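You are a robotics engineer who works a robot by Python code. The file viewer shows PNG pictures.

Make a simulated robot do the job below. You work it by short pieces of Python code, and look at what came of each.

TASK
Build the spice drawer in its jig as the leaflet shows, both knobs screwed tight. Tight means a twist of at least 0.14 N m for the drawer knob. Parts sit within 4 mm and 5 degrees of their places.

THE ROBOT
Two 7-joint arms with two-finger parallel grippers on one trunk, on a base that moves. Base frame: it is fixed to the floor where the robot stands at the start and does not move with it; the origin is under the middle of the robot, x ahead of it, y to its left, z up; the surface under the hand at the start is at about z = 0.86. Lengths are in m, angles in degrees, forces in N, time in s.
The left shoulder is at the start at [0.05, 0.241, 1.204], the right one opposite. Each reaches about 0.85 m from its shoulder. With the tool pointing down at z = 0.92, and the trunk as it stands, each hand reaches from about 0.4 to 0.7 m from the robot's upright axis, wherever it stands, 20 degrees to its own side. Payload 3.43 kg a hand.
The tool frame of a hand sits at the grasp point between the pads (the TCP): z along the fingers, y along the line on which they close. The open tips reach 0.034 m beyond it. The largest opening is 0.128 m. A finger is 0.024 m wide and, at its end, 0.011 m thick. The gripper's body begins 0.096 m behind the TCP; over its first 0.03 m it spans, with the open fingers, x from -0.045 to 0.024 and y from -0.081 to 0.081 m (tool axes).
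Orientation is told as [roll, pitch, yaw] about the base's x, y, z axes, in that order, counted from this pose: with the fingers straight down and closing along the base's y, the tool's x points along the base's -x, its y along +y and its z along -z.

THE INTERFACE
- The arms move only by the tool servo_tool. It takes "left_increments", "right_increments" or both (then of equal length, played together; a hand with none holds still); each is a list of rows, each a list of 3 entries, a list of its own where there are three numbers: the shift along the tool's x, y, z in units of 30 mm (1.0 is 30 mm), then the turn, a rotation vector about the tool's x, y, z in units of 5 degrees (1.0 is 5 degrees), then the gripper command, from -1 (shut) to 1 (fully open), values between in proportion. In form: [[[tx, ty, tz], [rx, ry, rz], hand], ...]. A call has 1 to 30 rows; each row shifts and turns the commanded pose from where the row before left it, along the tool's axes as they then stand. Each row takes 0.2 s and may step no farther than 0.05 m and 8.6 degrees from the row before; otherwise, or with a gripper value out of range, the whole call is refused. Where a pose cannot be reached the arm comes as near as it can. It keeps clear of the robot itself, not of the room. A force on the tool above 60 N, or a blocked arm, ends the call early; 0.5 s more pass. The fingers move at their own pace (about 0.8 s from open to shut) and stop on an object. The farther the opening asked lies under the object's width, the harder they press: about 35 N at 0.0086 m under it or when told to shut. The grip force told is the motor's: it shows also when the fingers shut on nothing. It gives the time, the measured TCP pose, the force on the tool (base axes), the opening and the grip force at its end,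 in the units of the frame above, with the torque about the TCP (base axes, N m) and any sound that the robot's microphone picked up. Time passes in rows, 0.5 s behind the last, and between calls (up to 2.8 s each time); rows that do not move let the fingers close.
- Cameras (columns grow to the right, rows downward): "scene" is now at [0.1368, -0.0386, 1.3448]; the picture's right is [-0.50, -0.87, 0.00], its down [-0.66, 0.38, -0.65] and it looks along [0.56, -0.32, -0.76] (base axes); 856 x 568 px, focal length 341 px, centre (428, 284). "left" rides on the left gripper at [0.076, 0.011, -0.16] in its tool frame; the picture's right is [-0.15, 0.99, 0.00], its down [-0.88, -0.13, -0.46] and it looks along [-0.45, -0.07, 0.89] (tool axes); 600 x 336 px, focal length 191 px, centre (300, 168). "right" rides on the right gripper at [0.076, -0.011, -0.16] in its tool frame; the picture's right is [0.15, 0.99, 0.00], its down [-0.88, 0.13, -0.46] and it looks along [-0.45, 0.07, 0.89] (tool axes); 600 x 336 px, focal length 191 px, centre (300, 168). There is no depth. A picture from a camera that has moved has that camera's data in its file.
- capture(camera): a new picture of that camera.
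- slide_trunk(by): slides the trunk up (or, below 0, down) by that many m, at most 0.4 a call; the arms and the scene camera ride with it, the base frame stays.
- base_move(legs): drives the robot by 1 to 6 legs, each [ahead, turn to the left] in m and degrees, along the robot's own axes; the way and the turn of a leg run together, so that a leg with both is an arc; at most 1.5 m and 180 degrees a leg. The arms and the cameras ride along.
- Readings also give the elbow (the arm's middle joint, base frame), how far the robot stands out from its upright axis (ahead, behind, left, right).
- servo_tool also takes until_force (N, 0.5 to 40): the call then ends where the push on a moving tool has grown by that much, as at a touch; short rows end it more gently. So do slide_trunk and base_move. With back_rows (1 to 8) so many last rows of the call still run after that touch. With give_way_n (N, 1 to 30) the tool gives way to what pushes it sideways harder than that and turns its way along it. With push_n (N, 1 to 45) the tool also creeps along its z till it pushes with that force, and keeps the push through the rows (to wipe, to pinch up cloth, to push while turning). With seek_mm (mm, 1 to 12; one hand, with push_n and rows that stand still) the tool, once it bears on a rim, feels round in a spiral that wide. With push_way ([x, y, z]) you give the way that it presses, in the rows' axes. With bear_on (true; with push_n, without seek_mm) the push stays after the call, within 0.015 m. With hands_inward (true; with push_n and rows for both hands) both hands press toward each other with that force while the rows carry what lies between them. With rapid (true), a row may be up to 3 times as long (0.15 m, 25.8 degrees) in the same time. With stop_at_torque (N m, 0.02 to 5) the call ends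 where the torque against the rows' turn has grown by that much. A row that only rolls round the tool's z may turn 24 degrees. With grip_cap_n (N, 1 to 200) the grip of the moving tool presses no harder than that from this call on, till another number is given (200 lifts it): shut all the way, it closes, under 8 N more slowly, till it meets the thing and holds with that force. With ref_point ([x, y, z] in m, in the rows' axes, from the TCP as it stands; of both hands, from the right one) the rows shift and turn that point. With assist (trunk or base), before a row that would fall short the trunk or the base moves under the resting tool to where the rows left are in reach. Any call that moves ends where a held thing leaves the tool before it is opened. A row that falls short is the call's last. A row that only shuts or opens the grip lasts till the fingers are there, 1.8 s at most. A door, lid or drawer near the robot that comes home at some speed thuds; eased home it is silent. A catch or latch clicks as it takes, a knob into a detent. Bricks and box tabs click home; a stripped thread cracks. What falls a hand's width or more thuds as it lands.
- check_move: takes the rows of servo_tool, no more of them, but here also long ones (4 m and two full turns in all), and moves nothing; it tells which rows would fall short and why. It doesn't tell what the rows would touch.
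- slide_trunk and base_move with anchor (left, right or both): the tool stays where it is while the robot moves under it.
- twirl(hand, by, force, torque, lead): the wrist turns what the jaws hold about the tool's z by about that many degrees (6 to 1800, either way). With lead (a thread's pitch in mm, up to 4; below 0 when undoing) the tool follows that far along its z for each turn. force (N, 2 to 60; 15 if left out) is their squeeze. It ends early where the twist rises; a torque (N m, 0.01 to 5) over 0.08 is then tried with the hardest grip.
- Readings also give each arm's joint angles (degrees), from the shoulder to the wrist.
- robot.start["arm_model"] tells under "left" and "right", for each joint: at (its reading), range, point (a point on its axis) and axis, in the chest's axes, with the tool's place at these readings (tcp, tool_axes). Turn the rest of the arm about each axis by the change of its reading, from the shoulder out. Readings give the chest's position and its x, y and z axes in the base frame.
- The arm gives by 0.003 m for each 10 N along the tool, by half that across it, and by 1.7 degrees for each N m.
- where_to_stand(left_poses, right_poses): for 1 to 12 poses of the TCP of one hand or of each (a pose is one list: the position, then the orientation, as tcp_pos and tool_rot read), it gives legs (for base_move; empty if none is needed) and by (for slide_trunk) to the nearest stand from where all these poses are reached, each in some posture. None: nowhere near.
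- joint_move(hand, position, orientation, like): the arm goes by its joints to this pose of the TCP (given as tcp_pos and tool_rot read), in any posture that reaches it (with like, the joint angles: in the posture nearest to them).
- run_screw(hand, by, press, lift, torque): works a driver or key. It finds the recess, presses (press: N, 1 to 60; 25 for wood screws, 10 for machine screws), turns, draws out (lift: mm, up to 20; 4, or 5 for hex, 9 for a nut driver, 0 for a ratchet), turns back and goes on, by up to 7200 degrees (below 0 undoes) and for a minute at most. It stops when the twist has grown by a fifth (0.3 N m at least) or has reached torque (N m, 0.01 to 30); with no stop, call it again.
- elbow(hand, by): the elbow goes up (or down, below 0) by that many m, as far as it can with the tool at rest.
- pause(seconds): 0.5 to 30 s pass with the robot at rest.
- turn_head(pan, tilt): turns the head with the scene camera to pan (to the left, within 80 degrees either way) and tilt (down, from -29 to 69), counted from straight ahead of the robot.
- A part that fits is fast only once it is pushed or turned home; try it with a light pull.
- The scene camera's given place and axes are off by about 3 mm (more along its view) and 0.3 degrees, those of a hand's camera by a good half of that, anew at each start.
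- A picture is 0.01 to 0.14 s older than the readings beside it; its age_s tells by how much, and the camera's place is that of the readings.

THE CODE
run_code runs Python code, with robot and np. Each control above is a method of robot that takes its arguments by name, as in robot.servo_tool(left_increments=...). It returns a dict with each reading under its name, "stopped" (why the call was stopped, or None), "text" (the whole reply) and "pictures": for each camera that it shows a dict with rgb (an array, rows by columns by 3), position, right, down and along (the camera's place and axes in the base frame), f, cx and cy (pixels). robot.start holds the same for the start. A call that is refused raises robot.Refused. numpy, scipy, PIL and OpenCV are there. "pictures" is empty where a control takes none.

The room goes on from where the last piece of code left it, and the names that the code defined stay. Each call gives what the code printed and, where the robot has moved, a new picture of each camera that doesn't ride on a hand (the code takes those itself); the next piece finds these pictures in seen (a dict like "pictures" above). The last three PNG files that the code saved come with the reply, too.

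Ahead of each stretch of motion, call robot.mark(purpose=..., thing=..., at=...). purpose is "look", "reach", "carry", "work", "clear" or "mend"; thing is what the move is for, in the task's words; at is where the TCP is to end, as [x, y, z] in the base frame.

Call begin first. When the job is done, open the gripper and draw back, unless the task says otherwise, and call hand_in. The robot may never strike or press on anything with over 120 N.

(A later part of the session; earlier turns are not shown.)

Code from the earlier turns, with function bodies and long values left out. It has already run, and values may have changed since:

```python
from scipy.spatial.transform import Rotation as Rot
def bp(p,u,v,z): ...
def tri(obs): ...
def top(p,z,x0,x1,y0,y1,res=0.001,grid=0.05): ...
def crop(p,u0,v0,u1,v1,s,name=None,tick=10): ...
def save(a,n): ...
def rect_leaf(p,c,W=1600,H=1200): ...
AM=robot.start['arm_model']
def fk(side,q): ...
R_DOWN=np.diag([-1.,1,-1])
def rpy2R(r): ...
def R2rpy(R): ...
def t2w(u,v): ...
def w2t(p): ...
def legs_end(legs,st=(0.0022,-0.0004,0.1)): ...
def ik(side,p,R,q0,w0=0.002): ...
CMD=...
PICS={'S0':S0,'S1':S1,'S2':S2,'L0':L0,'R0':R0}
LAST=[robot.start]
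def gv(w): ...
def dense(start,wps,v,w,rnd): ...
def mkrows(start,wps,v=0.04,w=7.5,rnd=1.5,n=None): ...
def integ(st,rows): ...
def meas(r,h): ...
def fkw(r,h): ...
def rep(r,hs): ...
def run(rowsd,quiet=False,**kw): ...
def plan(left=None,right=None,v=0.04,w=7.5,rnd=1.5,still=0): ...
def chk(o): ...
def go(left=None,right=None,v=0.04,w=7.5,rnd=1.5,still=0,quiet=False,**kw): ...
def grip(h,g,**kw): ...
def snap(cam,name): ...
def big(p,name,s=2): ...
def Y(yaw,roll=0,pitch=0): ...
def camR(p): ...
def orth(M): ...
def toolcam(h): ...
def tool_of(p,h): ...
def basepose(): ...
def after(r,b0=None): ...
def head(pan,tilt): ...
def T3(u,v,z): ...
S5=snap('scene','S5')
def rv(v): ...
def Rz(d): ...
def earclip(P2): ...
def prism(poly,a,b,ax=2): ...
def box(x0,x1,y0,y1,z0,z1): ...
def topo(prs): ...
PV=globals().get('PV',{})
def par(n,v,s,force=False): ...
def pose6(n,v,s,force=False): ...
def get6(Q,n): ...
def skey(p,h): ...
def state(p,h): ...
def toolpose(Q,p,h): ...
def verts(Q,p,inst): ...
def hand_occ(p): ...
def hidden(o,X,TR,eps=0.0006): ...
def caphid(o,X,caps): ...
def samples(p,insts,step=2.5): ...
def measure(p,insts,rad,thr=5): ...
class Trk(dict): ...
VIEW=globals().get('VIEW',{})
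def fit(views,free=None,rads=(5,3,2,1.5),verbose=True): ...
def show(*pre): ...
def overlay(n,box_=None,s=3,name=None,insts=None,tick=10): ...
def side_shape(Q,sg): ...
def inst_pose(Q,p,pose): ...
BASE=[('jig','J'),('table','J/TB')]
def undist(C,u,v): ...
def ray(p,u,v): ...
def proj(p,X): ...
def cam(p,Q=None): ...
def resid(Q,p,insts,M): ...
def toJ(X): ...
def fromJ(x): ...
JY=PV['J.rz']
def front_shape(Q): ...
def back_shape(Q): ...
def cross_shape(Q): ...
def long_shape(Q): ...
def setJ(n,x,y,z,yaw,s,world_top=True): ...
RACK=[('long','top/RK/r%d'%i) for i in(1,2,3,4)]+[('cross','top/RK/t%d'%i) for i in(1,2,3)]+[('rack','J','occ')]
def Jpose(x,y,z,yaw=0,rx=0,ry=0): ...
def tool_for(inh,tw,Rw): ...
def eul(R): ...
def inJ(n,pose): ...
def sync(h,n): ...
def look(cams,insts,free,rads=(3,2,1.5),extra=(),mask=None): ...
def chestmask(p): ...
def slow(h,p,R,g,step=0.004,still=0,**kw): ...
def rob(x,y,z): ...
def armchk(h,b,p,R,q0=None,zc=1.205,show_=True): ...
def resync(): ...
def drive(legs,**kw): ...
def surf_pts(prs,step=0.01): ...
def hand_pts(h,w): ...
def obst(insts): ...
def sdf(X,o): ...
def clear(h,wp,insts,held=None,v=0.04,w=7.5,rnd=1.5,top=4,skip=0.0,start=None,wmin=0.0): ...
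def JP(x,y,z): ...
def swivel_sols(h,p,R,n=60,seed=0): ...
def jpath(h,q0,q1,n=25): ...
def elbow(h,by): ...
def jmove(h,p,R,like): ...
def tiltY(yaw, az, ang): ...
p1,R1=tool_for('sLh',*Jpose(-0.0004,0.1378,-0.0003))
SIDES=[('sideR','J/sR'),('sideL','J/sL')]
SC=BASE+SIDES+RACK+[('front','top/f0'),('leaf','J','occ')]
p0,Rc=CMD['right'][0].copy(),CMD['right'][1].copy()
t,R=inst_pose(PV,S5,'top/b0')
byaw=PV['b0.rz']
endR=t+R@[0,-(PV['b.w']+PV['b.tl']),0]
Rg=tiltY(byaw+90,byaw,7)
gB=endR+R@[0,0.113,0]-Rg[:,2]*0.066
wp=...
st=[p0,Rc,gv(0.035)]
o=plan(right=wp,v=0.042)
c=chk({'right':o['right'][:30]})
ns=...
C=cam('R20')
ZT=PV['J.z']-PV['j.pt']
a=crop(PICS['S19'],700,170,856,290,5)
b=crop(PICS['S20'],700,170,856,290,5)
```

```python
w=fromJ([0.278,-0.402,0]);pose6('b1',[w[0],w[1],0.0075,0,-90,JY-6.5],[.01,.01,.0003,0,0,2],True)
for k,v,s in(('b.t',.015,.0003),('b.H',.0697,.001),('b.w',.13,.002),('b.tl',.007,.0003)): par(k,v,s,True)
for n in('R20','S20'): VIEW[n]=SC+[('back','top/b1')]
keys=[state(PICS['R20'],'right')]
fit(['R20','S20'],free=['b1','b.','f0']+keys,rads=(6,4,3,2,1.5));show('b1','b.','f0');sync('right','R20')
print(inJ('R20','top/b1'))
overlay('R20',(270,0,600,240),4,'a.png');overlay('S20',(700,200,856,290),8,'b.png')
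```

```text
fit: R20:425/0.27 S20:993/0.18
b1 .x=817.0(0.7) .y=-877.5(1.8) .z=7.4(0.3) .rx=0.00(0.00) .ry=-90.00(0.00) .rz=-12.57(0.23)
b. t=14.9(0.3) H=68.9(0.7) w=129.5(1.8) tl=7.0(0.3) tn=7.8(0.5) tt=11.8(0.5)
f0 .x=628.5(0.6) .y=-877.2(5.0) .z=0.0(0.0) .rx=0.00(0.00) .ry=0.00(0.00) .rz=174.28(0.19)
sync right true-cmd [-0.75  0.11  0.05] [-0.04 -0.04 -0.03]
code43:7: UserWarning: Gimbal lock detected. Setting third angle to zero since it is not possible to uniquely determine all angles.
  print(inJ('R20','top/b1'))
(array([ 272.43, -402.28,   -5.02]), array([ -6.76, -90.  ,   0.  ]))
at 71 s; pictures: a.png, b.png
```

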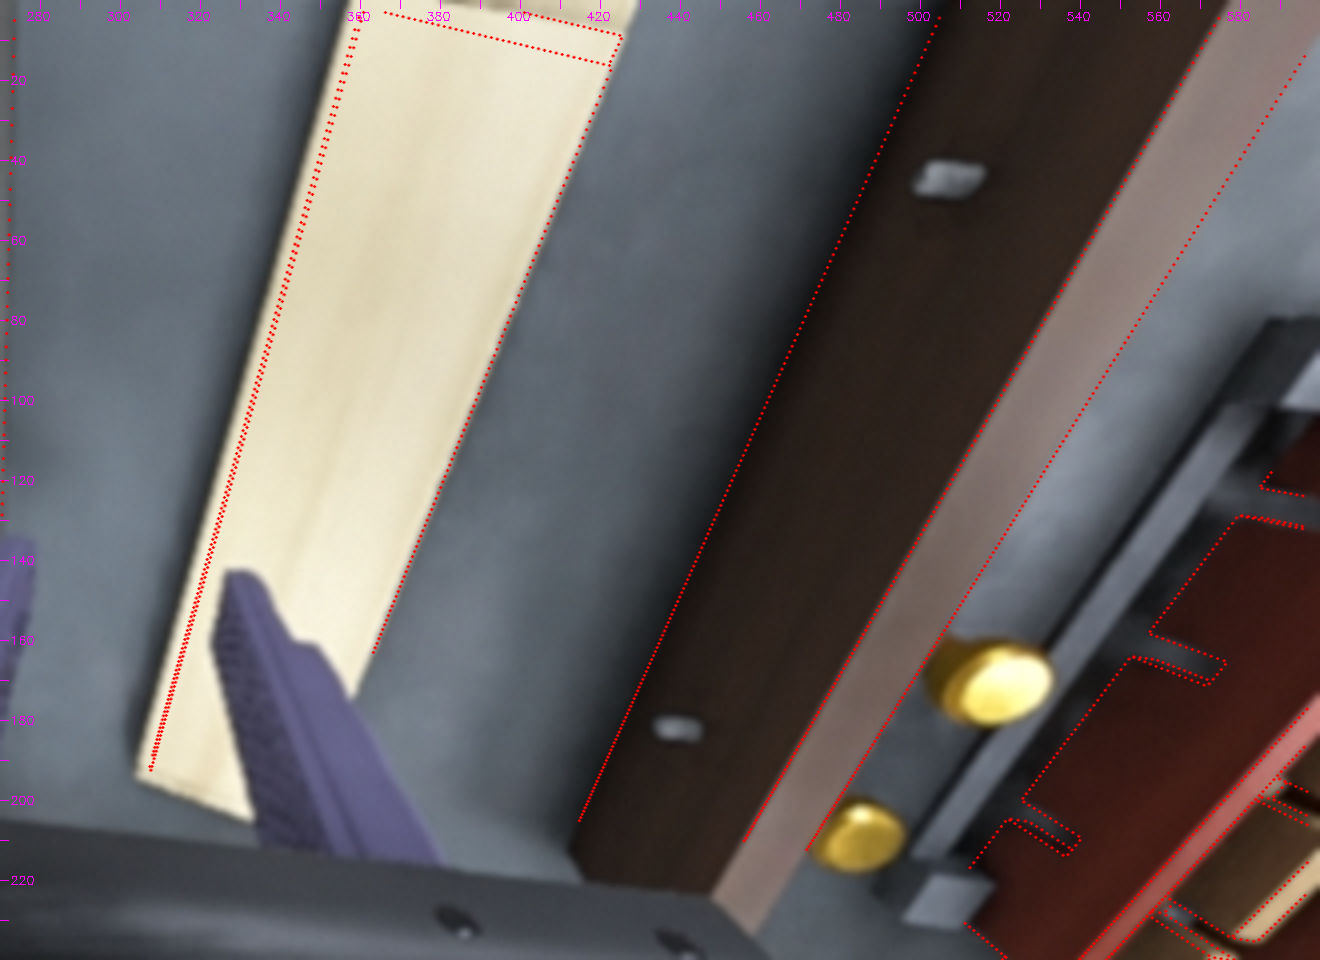

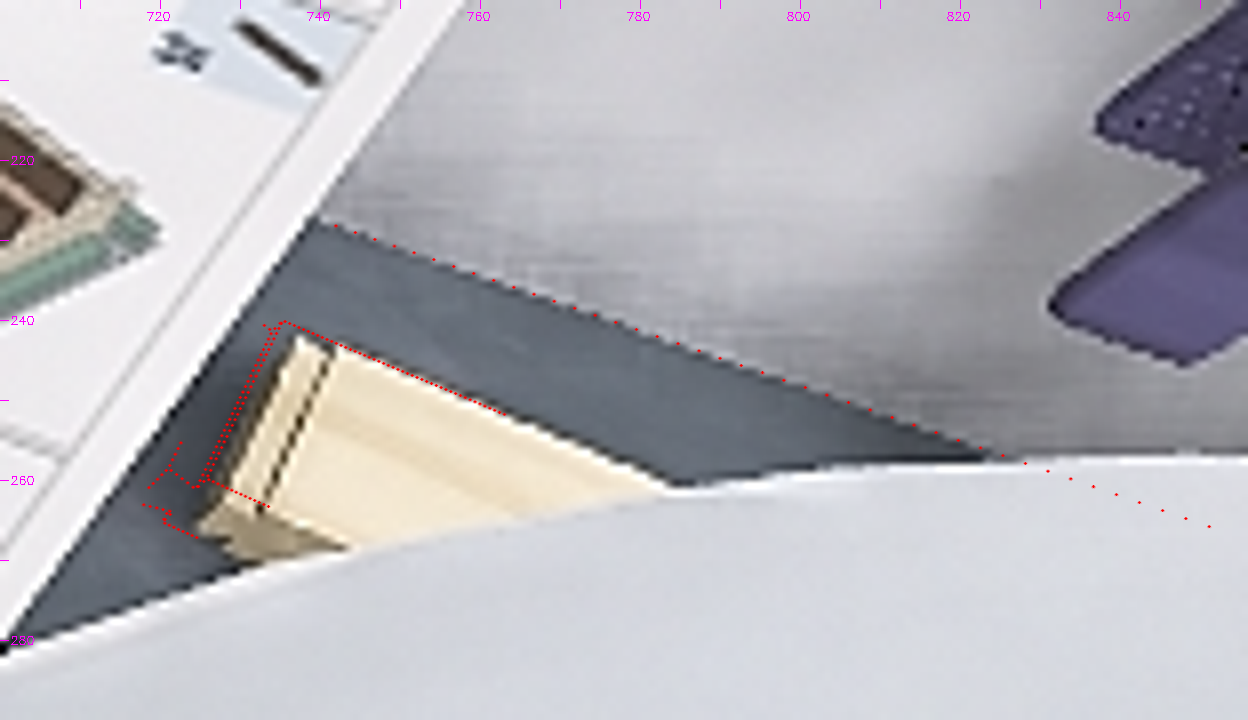

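```python
w=fromJ([0.276,-0.410,0]);pose6('b1',[w[0],w[1],0.0075,0,-90,JY-6.5],[.01,.01,.0003,0,0,2],True)
ns=look(['right','scene'],SC+[('back','top/b1')],None)
print(ns,[np.abs(PICS[a]['rgb'].astype(int)-PICS[b]['rgb']).mean() for a,b in zip(ns,('R20','S20'))])
overlay(ns[0],(270,0,600,240),4,'a.png');overlay(ns[1],(700,200,856,290),8,'b.png')
```

```text
['R21', 'S21'] [np.float64(2.65999503968254), np.float64(0.8114188440612522)]
at 71 s; pictures: a.png, b.png
```

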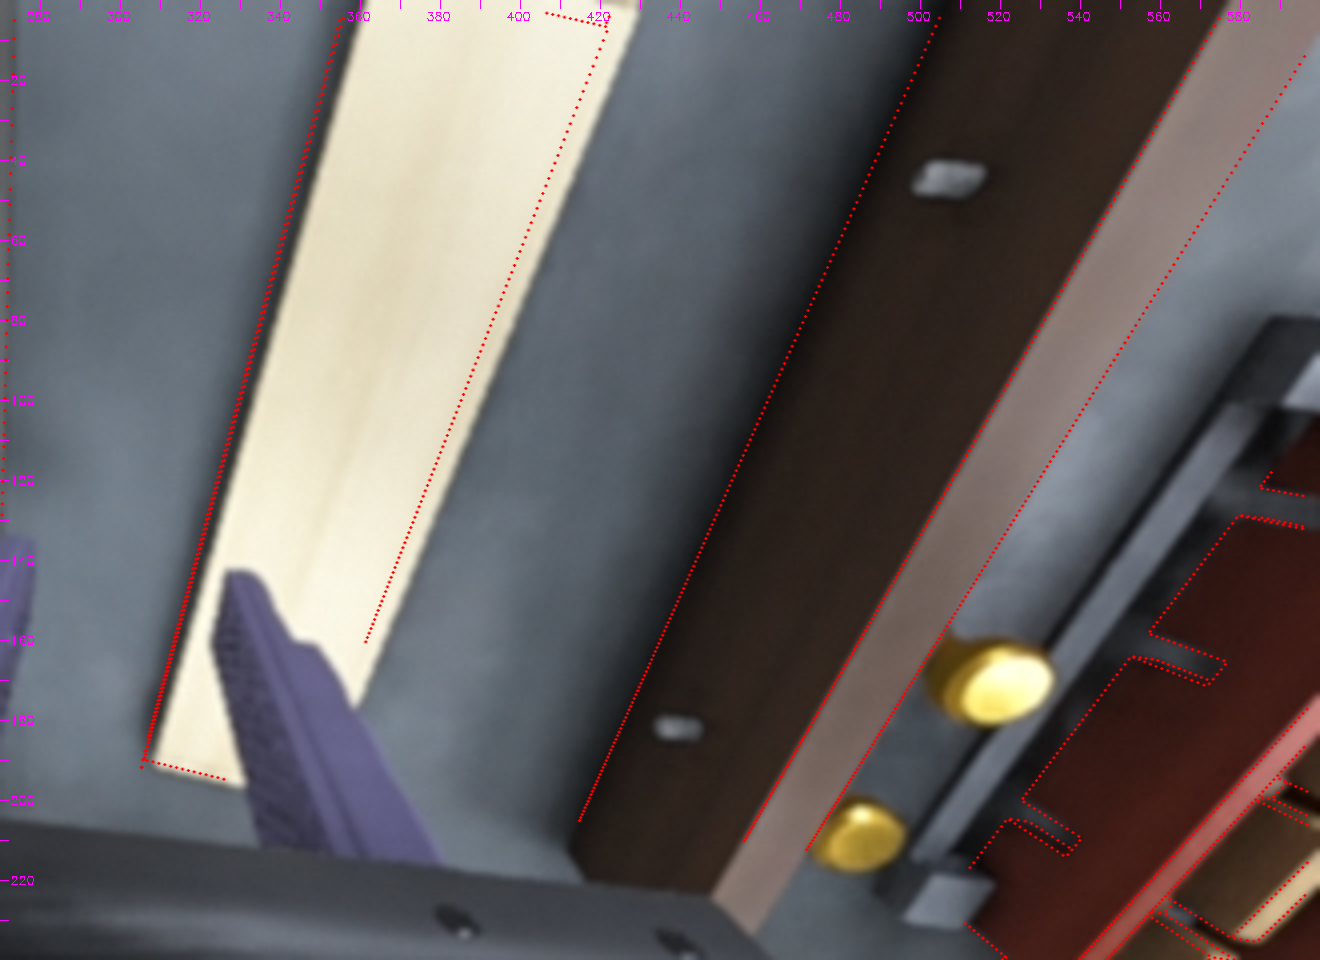

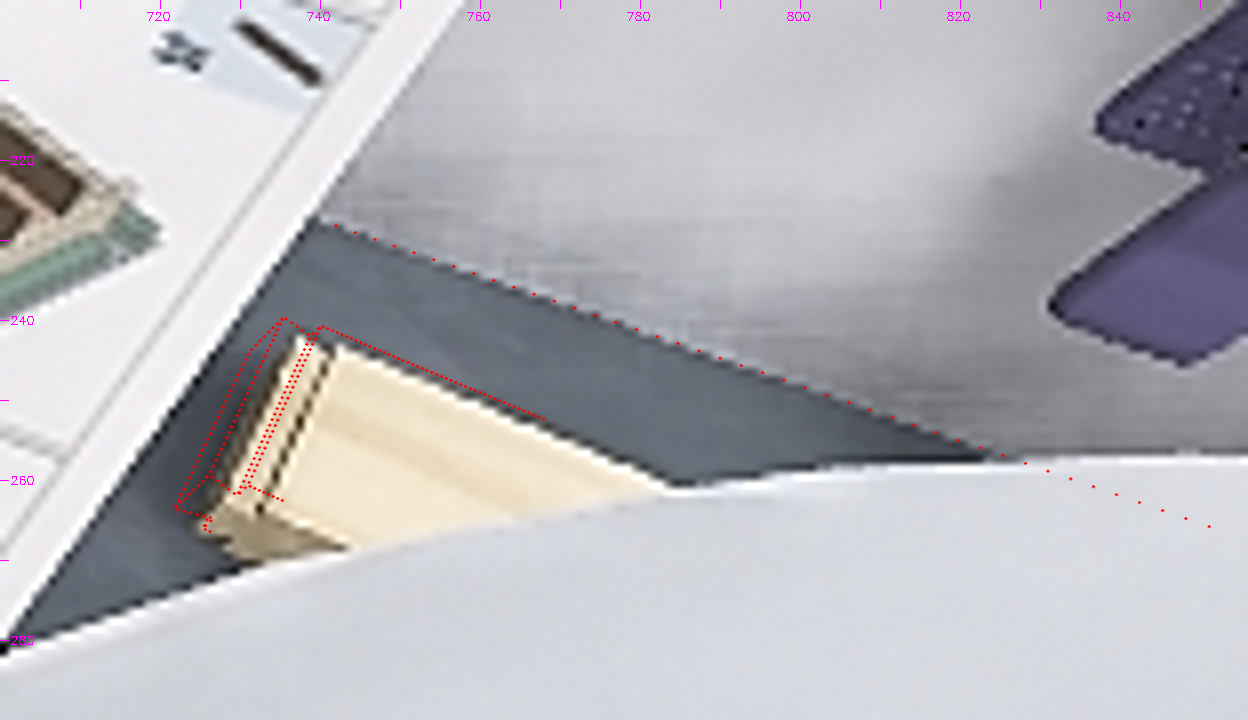

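```python
w=fromJ([0.271,-0.414,0]);pose6('b1',[w[0],w[1],0.0075,0,-90,JY-7.3],[.01,.01,.0003,0,0,2],True)
for n in('R20','S20'): VIEW[n]=SC
fit(['R21','S21'],free=['b1','b.']+keys,rads=(4,3,2,1.5));show('b1','b.');sync('right','R21');print(toJ(inst_pose(PV,S5,'top/b1')[0]))
def simarm(h,A,q0,b=None,c=None,lam=0.02,W=None):
    b=basepose() if b is None else b;c=np.array(LAST[0]['chest position']) if c is None else np.array(c);Rb=Rz(b[2]);q=np.array(q0,float);rg=np.array(AM[h]['range']);Q=[]
    W0=np.ones(7) if W is None else np.array(W,float)
    for a in A:
        p=Rb.T@(a[:3]-c);R=Rb.T@Rot.from_quat(a[3:7]).as_matrix()
        for it in range(6):
            t,Rr,ax,pts_=fk(h,q);e=np.r_[p-t,0.3*Rot.from_matrix(R@Rr.T).as_rotvec()]
            J=np.r_[np.cross(ax,t-pts_).T,0.3*ax.T];Wt=W0.copy()
            for k in range(3):
                Jw=J*Wt;dq=np.degrees(Wt*(Jw.T@np.linalg.solve(Jw@Jw.T+lam**2*np.eye(6),e)))
                bad=((q+dq<rg[:,0])|(q+dq>rg[:,1]))&(Wt>0)
                if not bad.any():break
                Wt[bad]=0
            q=np.clip(q+dq,rg[:,0],rg[:,1])
        Q.append(np.r_[q,np.linalg.norm(e)*1e3])
    return np.array(Q)
A,_=dense([p0,Rc,0],wp,0.042,7.5,1.5)
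Q=simarm('right',A[::5],[-60.7,137.4,47.7,107,106,-64.4,117.9])
for a,q in zip(A[::5][::4],Q[::4]): print(np.round(toJ(a[:3]),3),np.round(q))
print(np.round(Q[-1]))
overlay('R21',(270,0,600,240),4,'a.png')
```

```text
fit: R21:428/0.27 S21:988/0.17
b1 .x=815.1(0.8) .y=-883.1(1.9) .z=7.6(0.3) .rx=0.00(0.00) .ry=-90.00(0.00) .rz=-12.62(0.21)
b. t=15.0(0.3) H=69.6(0.7) w=130.0(1.8) tl=7.0(0.3) tn=7.8(0.5) tt=11.8(0.5)
sync right true-cmd [ 0.15 -0.03  0.1 ] [-0.01 -0.   -0.01]
[ 0.271  -0.4081 -0.0048]
[-0.131  0.138  0.069] [-61. 137.  48. 107. 106. -64. 118.   0.]
[-0.131  0.138  0.077] [-60. 137.  48. 107. 107. -65. 118.   0.]
[-0.131  0.138  0.1  ] [-57. 137.  49. 107. 109. -68. 117.   0.]
[-0.131  0.138  0.125] [-55. 136.  51. 107. 111. -71. 116.   0.]
[-0.128  0.126  0.143] [-52. 134.  51. 109. 112. -74. 113.   0.]
[-0.121  0.096  0.15 ] [-49. 128.  50. 114. 111. -76. 107.   0.]
[-0.114  0.062  0.155] [-45. 121.  50. 120. 109. -80.  99.   0.]
[-0.106  0.029  0.16 ] [-41. 113.  49. 125. 107. -84.  91.   0.]
[-0.098 -0.006  0.164] [-37. 104.  48. 129. 106. -91.  83.   0.]
[-0.086 -0.046  0.165] [ -33.   93.   49.  133.  103. -100.   74.    0.]
[-0.074 -0.086  0.166] [ -30.   81.   53.  136.  101. -111.   63.    0.]
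[-0.062 -0.126  0.167] [ -50.   73.   76.  138.  101. -115.   50.    0.]
[-0.05  -0.166  0.167] [ -64.   65.   91.  138.  101. -114.   34.    0.]
[-0.037 -0.206  0.168] [ -64.   55.   92.  137.   97. -114.   17.   18.]
[-0.025 -0.247  0.168] [ -64.   46.   94.  135.   93. -114.   -1.   31.]
[-0.013 -0.287  0.169] [ -64.   39.   96.  132.   90. -114.  -19.   41.]
[ 0.003 -0.323  0.169] [ -64.   35.   97.  127.   86. -114.  -34.   45.]
[ 0.036 -0.343  0.167] [ -64.   38.   97.  119.   82. -114.  -43.   42.]
[ 0.076 -0.358  0.165] [ -64.   43.   97.  109.   79. -114.  -50.   34.]
[ 0.115 -0.372  0.162] [ -64.   49.   96.   98.   75. -114.  -57.   26.]
[ 0.155 -0.383  0.159] [ -64.   55.   97.   87.   72. -114.  -64.   13.]
[ 0.196 -0.384  0.154] [ -65.   62.   97.   76.   69. -112.  -69.    0.]
[ 0.238 -0.383  0.149] [ -66.   68.   95.   65.   67. -106.  -74.    0.]
[ 0.277 -0.382  0.143] [ -66.   74.   93.   52.   67. -100.  -79.    0.]
[ 0.295 -0.382  0.129] [-66.  77.  89.  46.  68. -96. -81.   0.]
[ 0.297 -0.382  0.112] [-65.  77.  85.  45.  71. -93. -81.   0.]
[-65.  77.  84.  45.  72. -92. -81.   0.]
at 71 s; pictures: a.png
```

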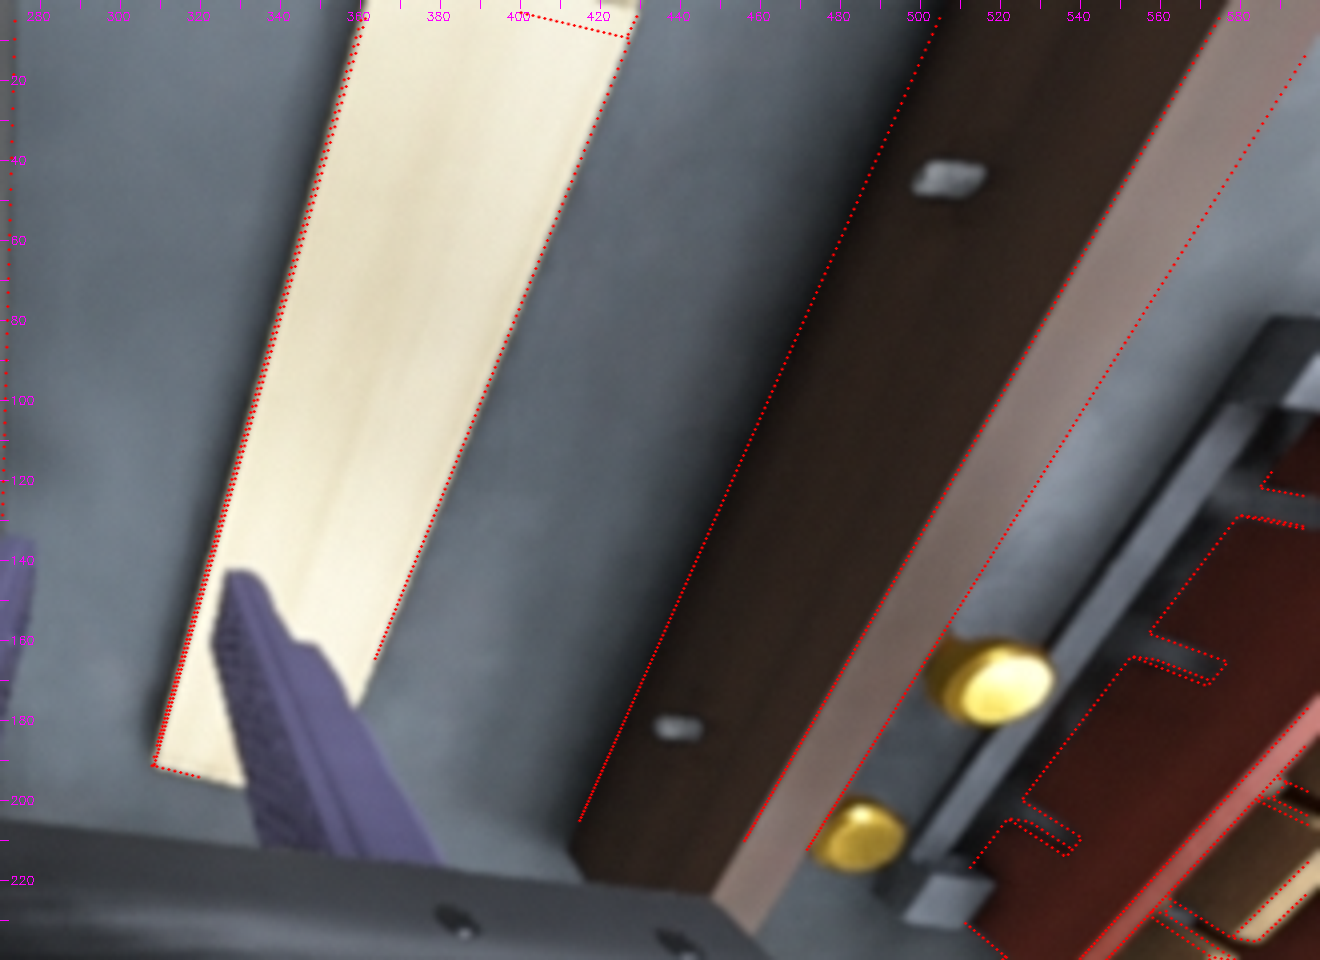

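```python
w=fromJ([0.270,-0.414,0]);pose6('b1',[w[0],w[1],0.0075,0,-90,JY-6.8],[.01,.01,.0003,0,0,2],True)
PICS['S21']['mask']=[[(0,568),(200,568),(420,430),(640,305),(705,281),(735,269),(785,260),(856,254),(856,568)]]
fit(['R21','S21'],free=['b1','b.']+keys,rads=(3,2,1.5));show('b1','b.');print(toJ(inst_pose(PV,S5,'top/b1')[0]))
overlay('R21',(290,0,450,210),5,'a.png');overlay('S21',(710,225,800,280),12,'b.png')
```

```text
fit: R21:431/0.26 S21:1009/0.17
b1 .x=815.2(0.6) .y=-883.2(1.9) .z=7.6(0.3) .rx=0.00(0.00) .ry=-90.00(0.00) .rz=-12.52(0.17)
b. t=14.9(0.3) H=70.0(0.5) w=129.9(1.8) tl=7.0(0.3) tn=7.9(0.5) tt=11.8(0.5)
[ 0.2712 -0.4081 -0.0048]
at 71 s; pictures: a.png, b.png
```

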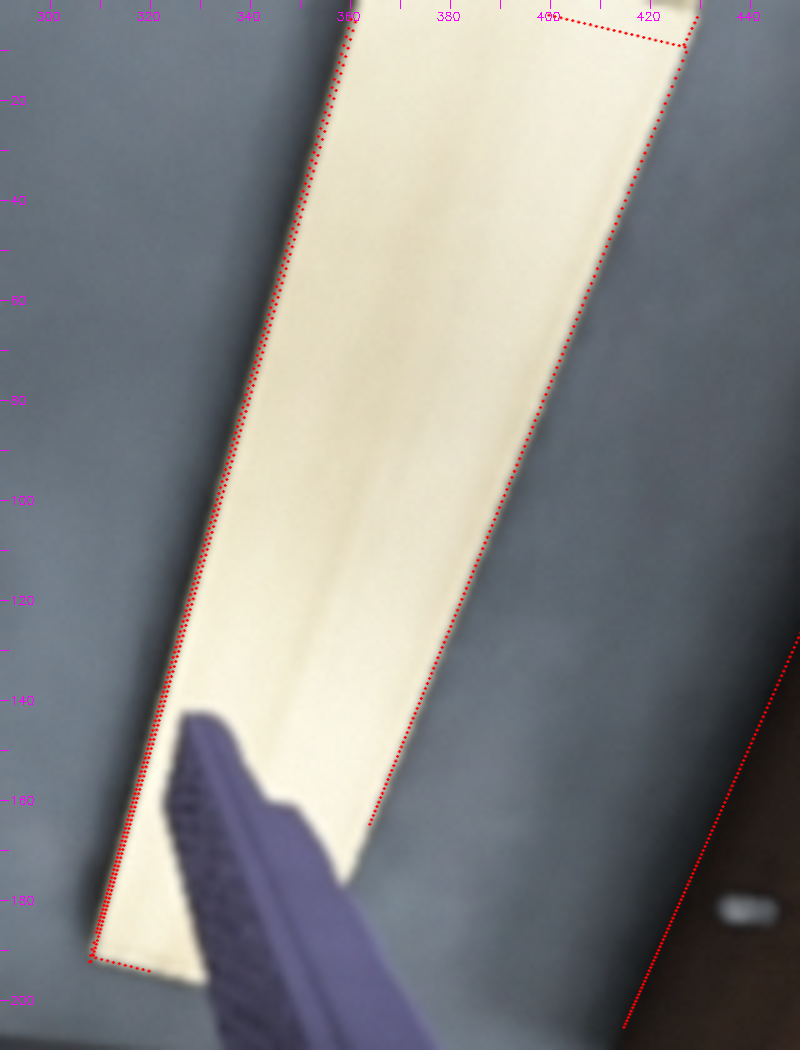

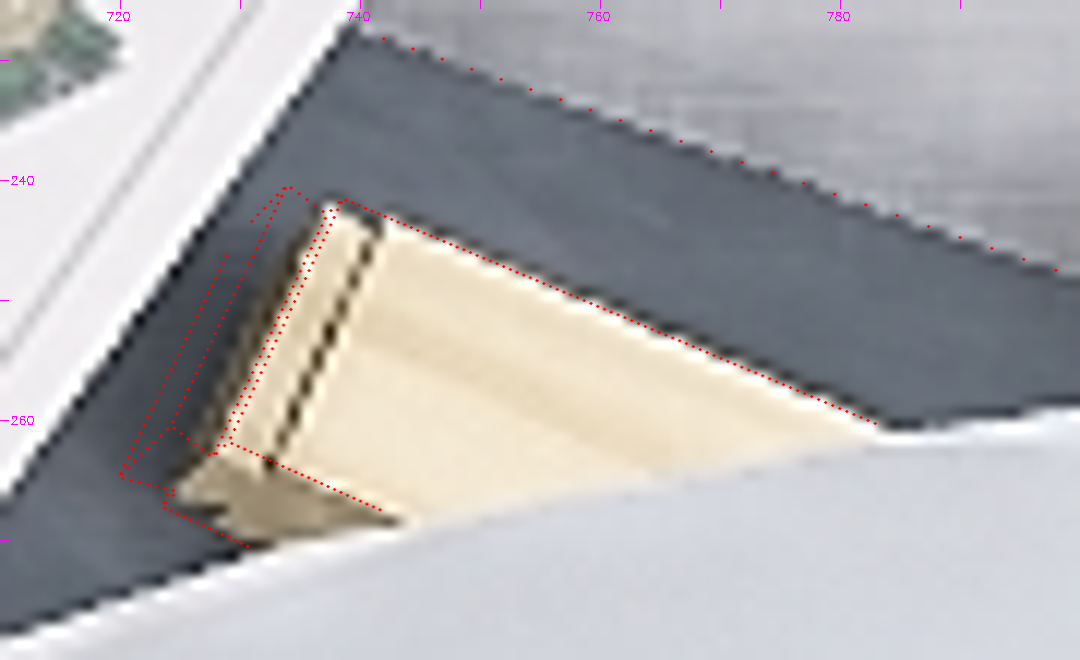

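```python
w=fromJ([0.2703,-0.4155,0]);pose6('b1',[w[0],w[1],0.0075,0,-90,-12.52],[.002,.002,.0003,0,0,1],True)
def armsim(h,wp,v=0.04,w=7.5,rnd=1.5,start=None,q0=None,b=None,c=None,verbose=False):
    A,tt_=dense(start or CMD[h],wp,v,w,rnd);A=A[list(range(0,len(A),5))+[-1]]
    Q=simarm(h,A,LAST[0][h+'_joint angles'] if q0 is None else q0,b,c);rg=np.array(AM[h]['range'])
    rate=np.abs(np.diff(Q[:,:7],axis=0)).max(0)*4;mar=np.minimum(Q[:,:7]-rg[:,0],rg[:,1]-Q[:,:7]).min(0)
    print('sim',h,'rows %.0f'%tt_,'err %.1f'%Q[:,7].max(),'rate',np.round(rate).astype(int),'margin',np.round(mar).astype(int),'end',np.round(Q[-1,:7]).astype(int))
    if verbose:
        for a,q in zip(A[::8],Q[::8]): print('   ',np.round(toJ(a[:3]),3),np.round(q))
    return Q
t,R=inst_pose(PV,S5,'top/b1');gB=t+R@[0,0.035,0.035];gB[2]=ZT+0.003+0.034;Rg=Y(77.48);print(gB,toJ(gB))
wp1=[(gB+[0,0,0.06],Rg,gv(0.094)),(gB,Rg,gv(0.094))]
clear('right',wp1,SC+[('back','top/b1')],top=6)
Q=armsim('right',wp1,v=0.015)
wp2=[(gB+[0,0,0.14],Rg,-1,0.02),(JP(0.10,-0.36,1.06),Y(77),-1),(JP(-0.05,-0.15,1.07),Y(70),-1),(rob(0.42,-0.15,1.07),Y(59.4),-1)]
Q2=armsim('right',wp2,v=0.025,start=[gB,Rg,-1],q0=Q[-1,:7],verbose=True)
```

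```text
[ 0.787  -0.8487  0.8999] [ 0.2396 -0.3766  0.0246]
clear hand [(3, 'table:TB0', 0.96), (12, 'back:b10', 0.79), (27, 'wall', 0.0), (68, 'front:f00', 0.67), (81, 'leaflet', 0.58), (203, 'rack:J1', 0.96)]
sim right rows 10 err 0.0 rate [1 2 3 4 2 2 3] margin [93 37 47 43 58 32 92] end [  77  108 -100   58  106  -74  -71]
sim right rows 38 err 0.0 rate [7 9 8 9 2 5 8] margin [ 86  11  47   8  52   0 100] end [  84   35  -62  107   92 -114   72]
    [ 0.24  -0.377  0.025] [  77.  108. -100.   58.  106.  -74.  -71.    0.]
    [ 0.24  -0.377  0.05 ] [ 76. 109. -94.  59. 103. -78. -71.   0.]
    [ 0.24  -0.377  0.09 ] [ 74. 111. -85.  59. 100. -84. -70.   0.]
    [ 0.24  -0.377  0.13 ] [ 72. 111. -76.  59.  97. -91. -70.   0.]
    [ 0.231 -0.376  0.164] [ 71. 113. -69.  61.  95. -96. -69.   0.]
    [ 0.184 -0.37   0.173] [ 73. 122. -71.  77.  98. -96. -61.   0.]
    [ 0.135 -0.364  0.18 ] [ 75. 130. -72.  91. 100. -96. -55.   0.]
    [ 0.092 -0.348  0.185] [ 76. 136. -71. 103. 102. -97. -48.   0.]
    [ 0.063 -0.308  0.187] [ 76. 136. -68. 112. 104. -97. -37.   0.]
    [ 0.034 -0.267  0.189] [ 75. 134. -65. 120. 106. -96. -26.   0.]
    [ 0.005 -0.226  0.191] [ 73. 131. -61. 127. 108. -96. -14.   0.]
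    [-0.024 -0.186  0.193] [ 71. 125. -56. 132. 110. -96.  -1.   0.]
    [-0.053 -0.145  0.195] [ 68. 116. -49. 135. 112. -97.  14.   0.]
    [-0.077 -0.101  0.195] [  64.  103.  -41.  136.  111. -102.   29.    0.]
    [-0.101 -0.057  0.195] [  63.   86.  -37.  135.  108. -110.   44.    0.]
    [-0.125 -0.013  0.195] [  71.   71.  -44.  132.  105. -115.   56.    0.]
    [-0.149  0.03   0.195] [  77.   60.  -52.  127.  102. -115.   63.    0.]
    [-0.173  0.074  0.195] [  81.   51.  -57.  121.   98. -115.   68.    0.]
    [-0.197  0.118  0.195] [  82.   41.  -60.  113.   95. -115.   71.    0.]
    [-0.215  0.15   0.195] [  84.   35.  -62.  107.   92. -114.   72.    0.]
at 71 s; pictures: none, as the robot has not moved
```

```python
robot.mark(purpose='mend',thing='back panel',at=gB.tolist())
r=go(right=[(gB+[0,0,0.04],Rg,gv(0.094))],v=0.015)
ns=look(['right'],SC+[('back','top/b1')],['b1'],extra=['S21']);show('b1');sync('right',ns[0])
overlay(ns[0],(200,0,480,220),4,'a.png')
t,R=inst_pose(PV,S5,'top/b1');gB=t+R@[0,0.035,0.035];gB[2]=ZT+0.0025+0.034;Rg=Y(PV['b1.rz']+90);print(gB,CMD['right'][0])
if np.linalg.norm((gB-CMD['right'][0])[:2])<0.005:
    r=slow('right',gB,Rg,gv(0.092),step=0.006,until_force=4)
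    r=grip('right',-1)
    ns=look(['right'],SC+[('back','top/b1')],None)
    overlay(ns[0],(200,0,480,220),4,'b.png')
```

```text
right t 72.7 p [ 0.7861 -0.8494  0.9396] rot [0.0, 0.2, 77.5] p-cmd [-0.9 -0.7 -0.3] drot [-0.2   0.04  0.02] fk-cmd [-1.3 -2.1  0.7] 
   F [0.7, -0.2, -0.2] T [0.03, -0.01, -0.02] w 0.0975 0.0 q [74.3, 110.4, -90.3, 59.3, 102.3, -80.0, -70.3]
   NOTE None ["right joints allow a turn about the tool's z of: [240.0, -100.0]"]
fit: R22:713/0.34 S21:1002/0.17
b1 .x=814.0(0.4) .y=-889.5(1.3) .z=7.6(0.2) .rx=0.00(0.00) .ry=-90.00(0.00) .rz=-12.41(0.16)
sync right true-cmd [-1.32 -0.93 -1.25] [-0.19  0.06 -0.02]
[ 0.7874 -0.8478  0.8994] [ 0.7857 -0.8496  0.9387]
right t 74.7 p [ 0.7887 -0.8504  0.9008] rot [-0.3, -0.1, 77.5] p-cmd [ 1.3 -2.6  1.4] drot [ 0.03 -0.31 -0.09] fk-cmd [ 1.2 -0.7  2.6] 
   F [0.1, -0.4, -0.7] T [0.01, 0.03, -0.01] w 0.0923 0.0 q [75.8, 108.1, -98.9, 57.5, 106.3, -73.5, -71.5]
   NOTE None ["right joints allow a turn about the tool's z of: [250.0, -100.0]"]
right t 75.8 p [ 0.7884 -0.8505  0.9009] rot [-0.2, 0.0, 77.8] p-cmd [ 1.  -2.7  1.5] drot [-0.04 -0.2   0.21] fk-cmd [ 1.1 -0.7  2.6] 
   F [0.3, 0.3, 0.5] T [-0.01, -0.07, -0.02] w 0.0695 35.0 q [75.8, 108.1, -98.9, 57.5, 106.3, -73.5, -71.9]
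   NOTE None ["right joints allow a turn about the tool's z of: [250.0, -100.0]"]
at 76 s; pictures: scene, a.png, b.png
```

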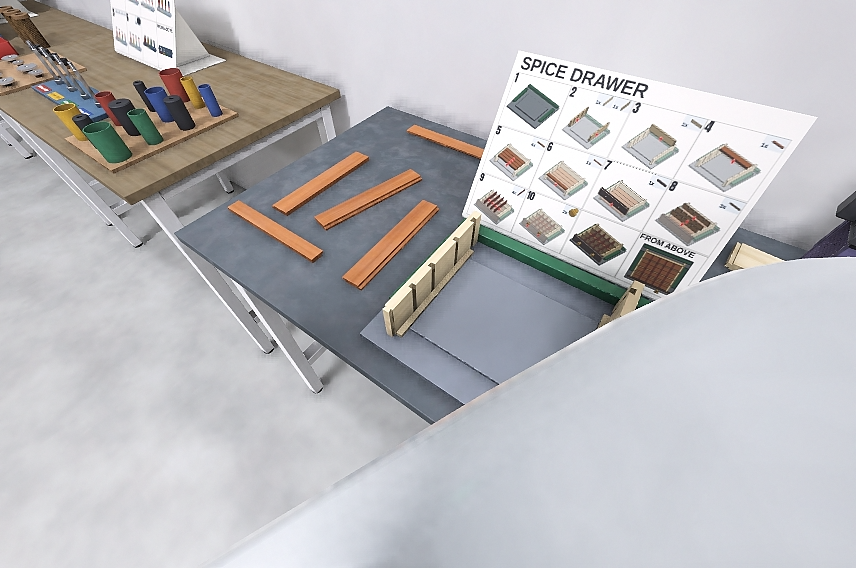

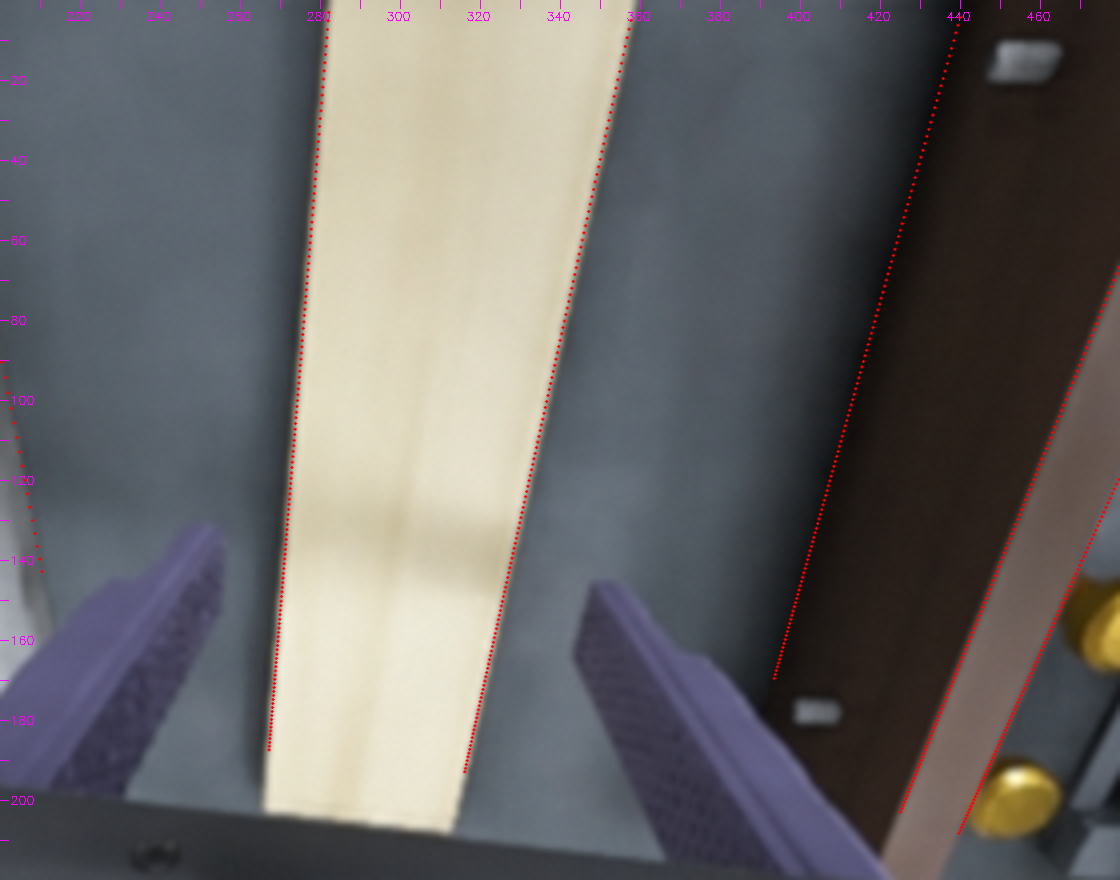

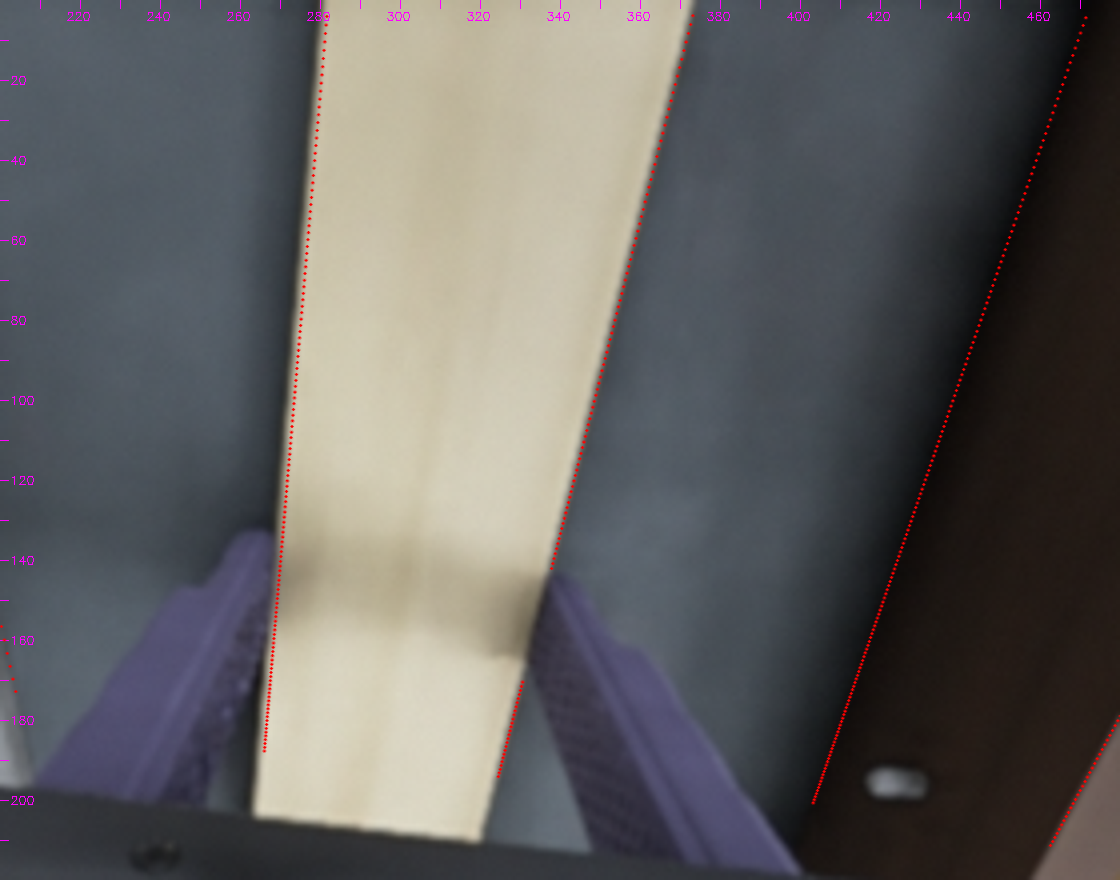

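```python
tt,Rt=toolpose(PV,PICS[ns[0]],'right');sync('right',ns[0]);U=Rt@R_DOWN;t,R=inst_pose(PV,S5,'top/b1');d=U.T@(t-tt);print(d)
pose6('bRh',[d[0],-0.035,d[2],0,-90,-90],[.002,.0005,.002,2,2,.5],True)
wp2=[(tt+[0,0,0.14],Rg,-1,0.02),(JP(0.10,-0.36,1.06),Y(77),-1)]
clear('right',wp2,SC,('back','bRh'),skip=0.2,wmin=0.07)
r=go(right=wp2,v=0.025)
wp3=[(JP(-0.05,-0.15,1.07),Y(70),-1),(rob(0.42,-0.15,1.07),Y(59.4),-1)]
clear('right',wp3,SC,('back','bRh'),wmin=0.07);Q=armsim('right',wp3,v=0.025);c=chk(plan(right=wp3,v=0.025));print(c)
if c.startswith('every') and Q[:,7].max()<1 and r['right_joint angles'][0]>50:
    r=go(right=wp3,v=0.025)
    ns=look(['right','scene'],SC+[('back','right/bRh')],['bRh']);show('bRh')
    overlay(ns[0],None,2,'a.png',tick=20);overlay(ns[1],(200,50,660,400),3,'b.png')
```

```text
sync right true-cmd [ 0.99 -2.32  1.23] [ 0.03 -0.26  0.24]
[-0.0331 -0.0333 -0.0303]
clear hand [(37, 'table:TB0', 0.0), (68, 'wall', 0.47), (78, 'front:f00', 0.76), (82, 'leaflet', 0.39)]
clear part [(33, 'table:TB0', 0.0), (36, 'leaflet', 0.73), (74, 'front:f00', 0.73), (99, 'wall', 0.47)]
right t 79.4 p [ 0.6488 -0.8165  1.0603] rot [-0.1, -0.3, 76.7] p-cmd [-1.   1.5  0.3] drot [ 0.27 -0.17 -0.3 ] fk-cmd [-1.2  1.1  0.2] 
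   F [0.2, 0.8, -1.5] T [0.09, 0.02, 0.0] w 0.0695 34.5 q [76.9, 135.4, -71.4, 100.2, 101.1, -97.1, -50.3]
   NOTE None ["right joints allow a turn about the tool's z of: [240.0, -120.0]"]
clear hand [(79, 'leaflet', 0.2), (88, 'front:f00', 0.11), (90, 'sideR:sR0', 0.4), (91, 'sideL:sL0', 0.87)]
clear part [(27, 'leaflet', 0.08), (82, 'front:f00', 0.0), (83, 'sideR:sR0', 0.25), (88, 'sideL:sL0', 0.75)]
sim right rows 26 err 0.0 rate [7 9 7 5 2 4 8] margin [ 86  11  76   8  52   0 101] end [  84   35  -62  107   92 -114   71]
every row is in reach
right t 85.1 p [ 0.3882 -0.2767  1.0733] rot [0.2, -0.2, 59.5] p-cmd [0.6 1.1 3.3] drot [0.27 0.07 0.1 ] fk-cmd [0.2 1.7 5.3] 
   F [1.0, 0.6, -1.7] T [0.08, -0.05, 0.0] w 0.0695 34.9 q [99.1, 38.6, -81.0, 106.7, 101.2, -101.5, 69.6]
   NOTE None ["right joints allow a turn about the tool's z of: [100.0, -240.0]"]
fit: R24:493/0.40 S24:942/0.20
bRh .x=-34.3(0.4) .y=-34.2(0.1) .z=-30.7(0.5) .rx=0.19(0.42) .ry=-89.96(0.42) .rz=-90.31(0.21)
at 85 s; pictures: scene, a.png, b.png
```

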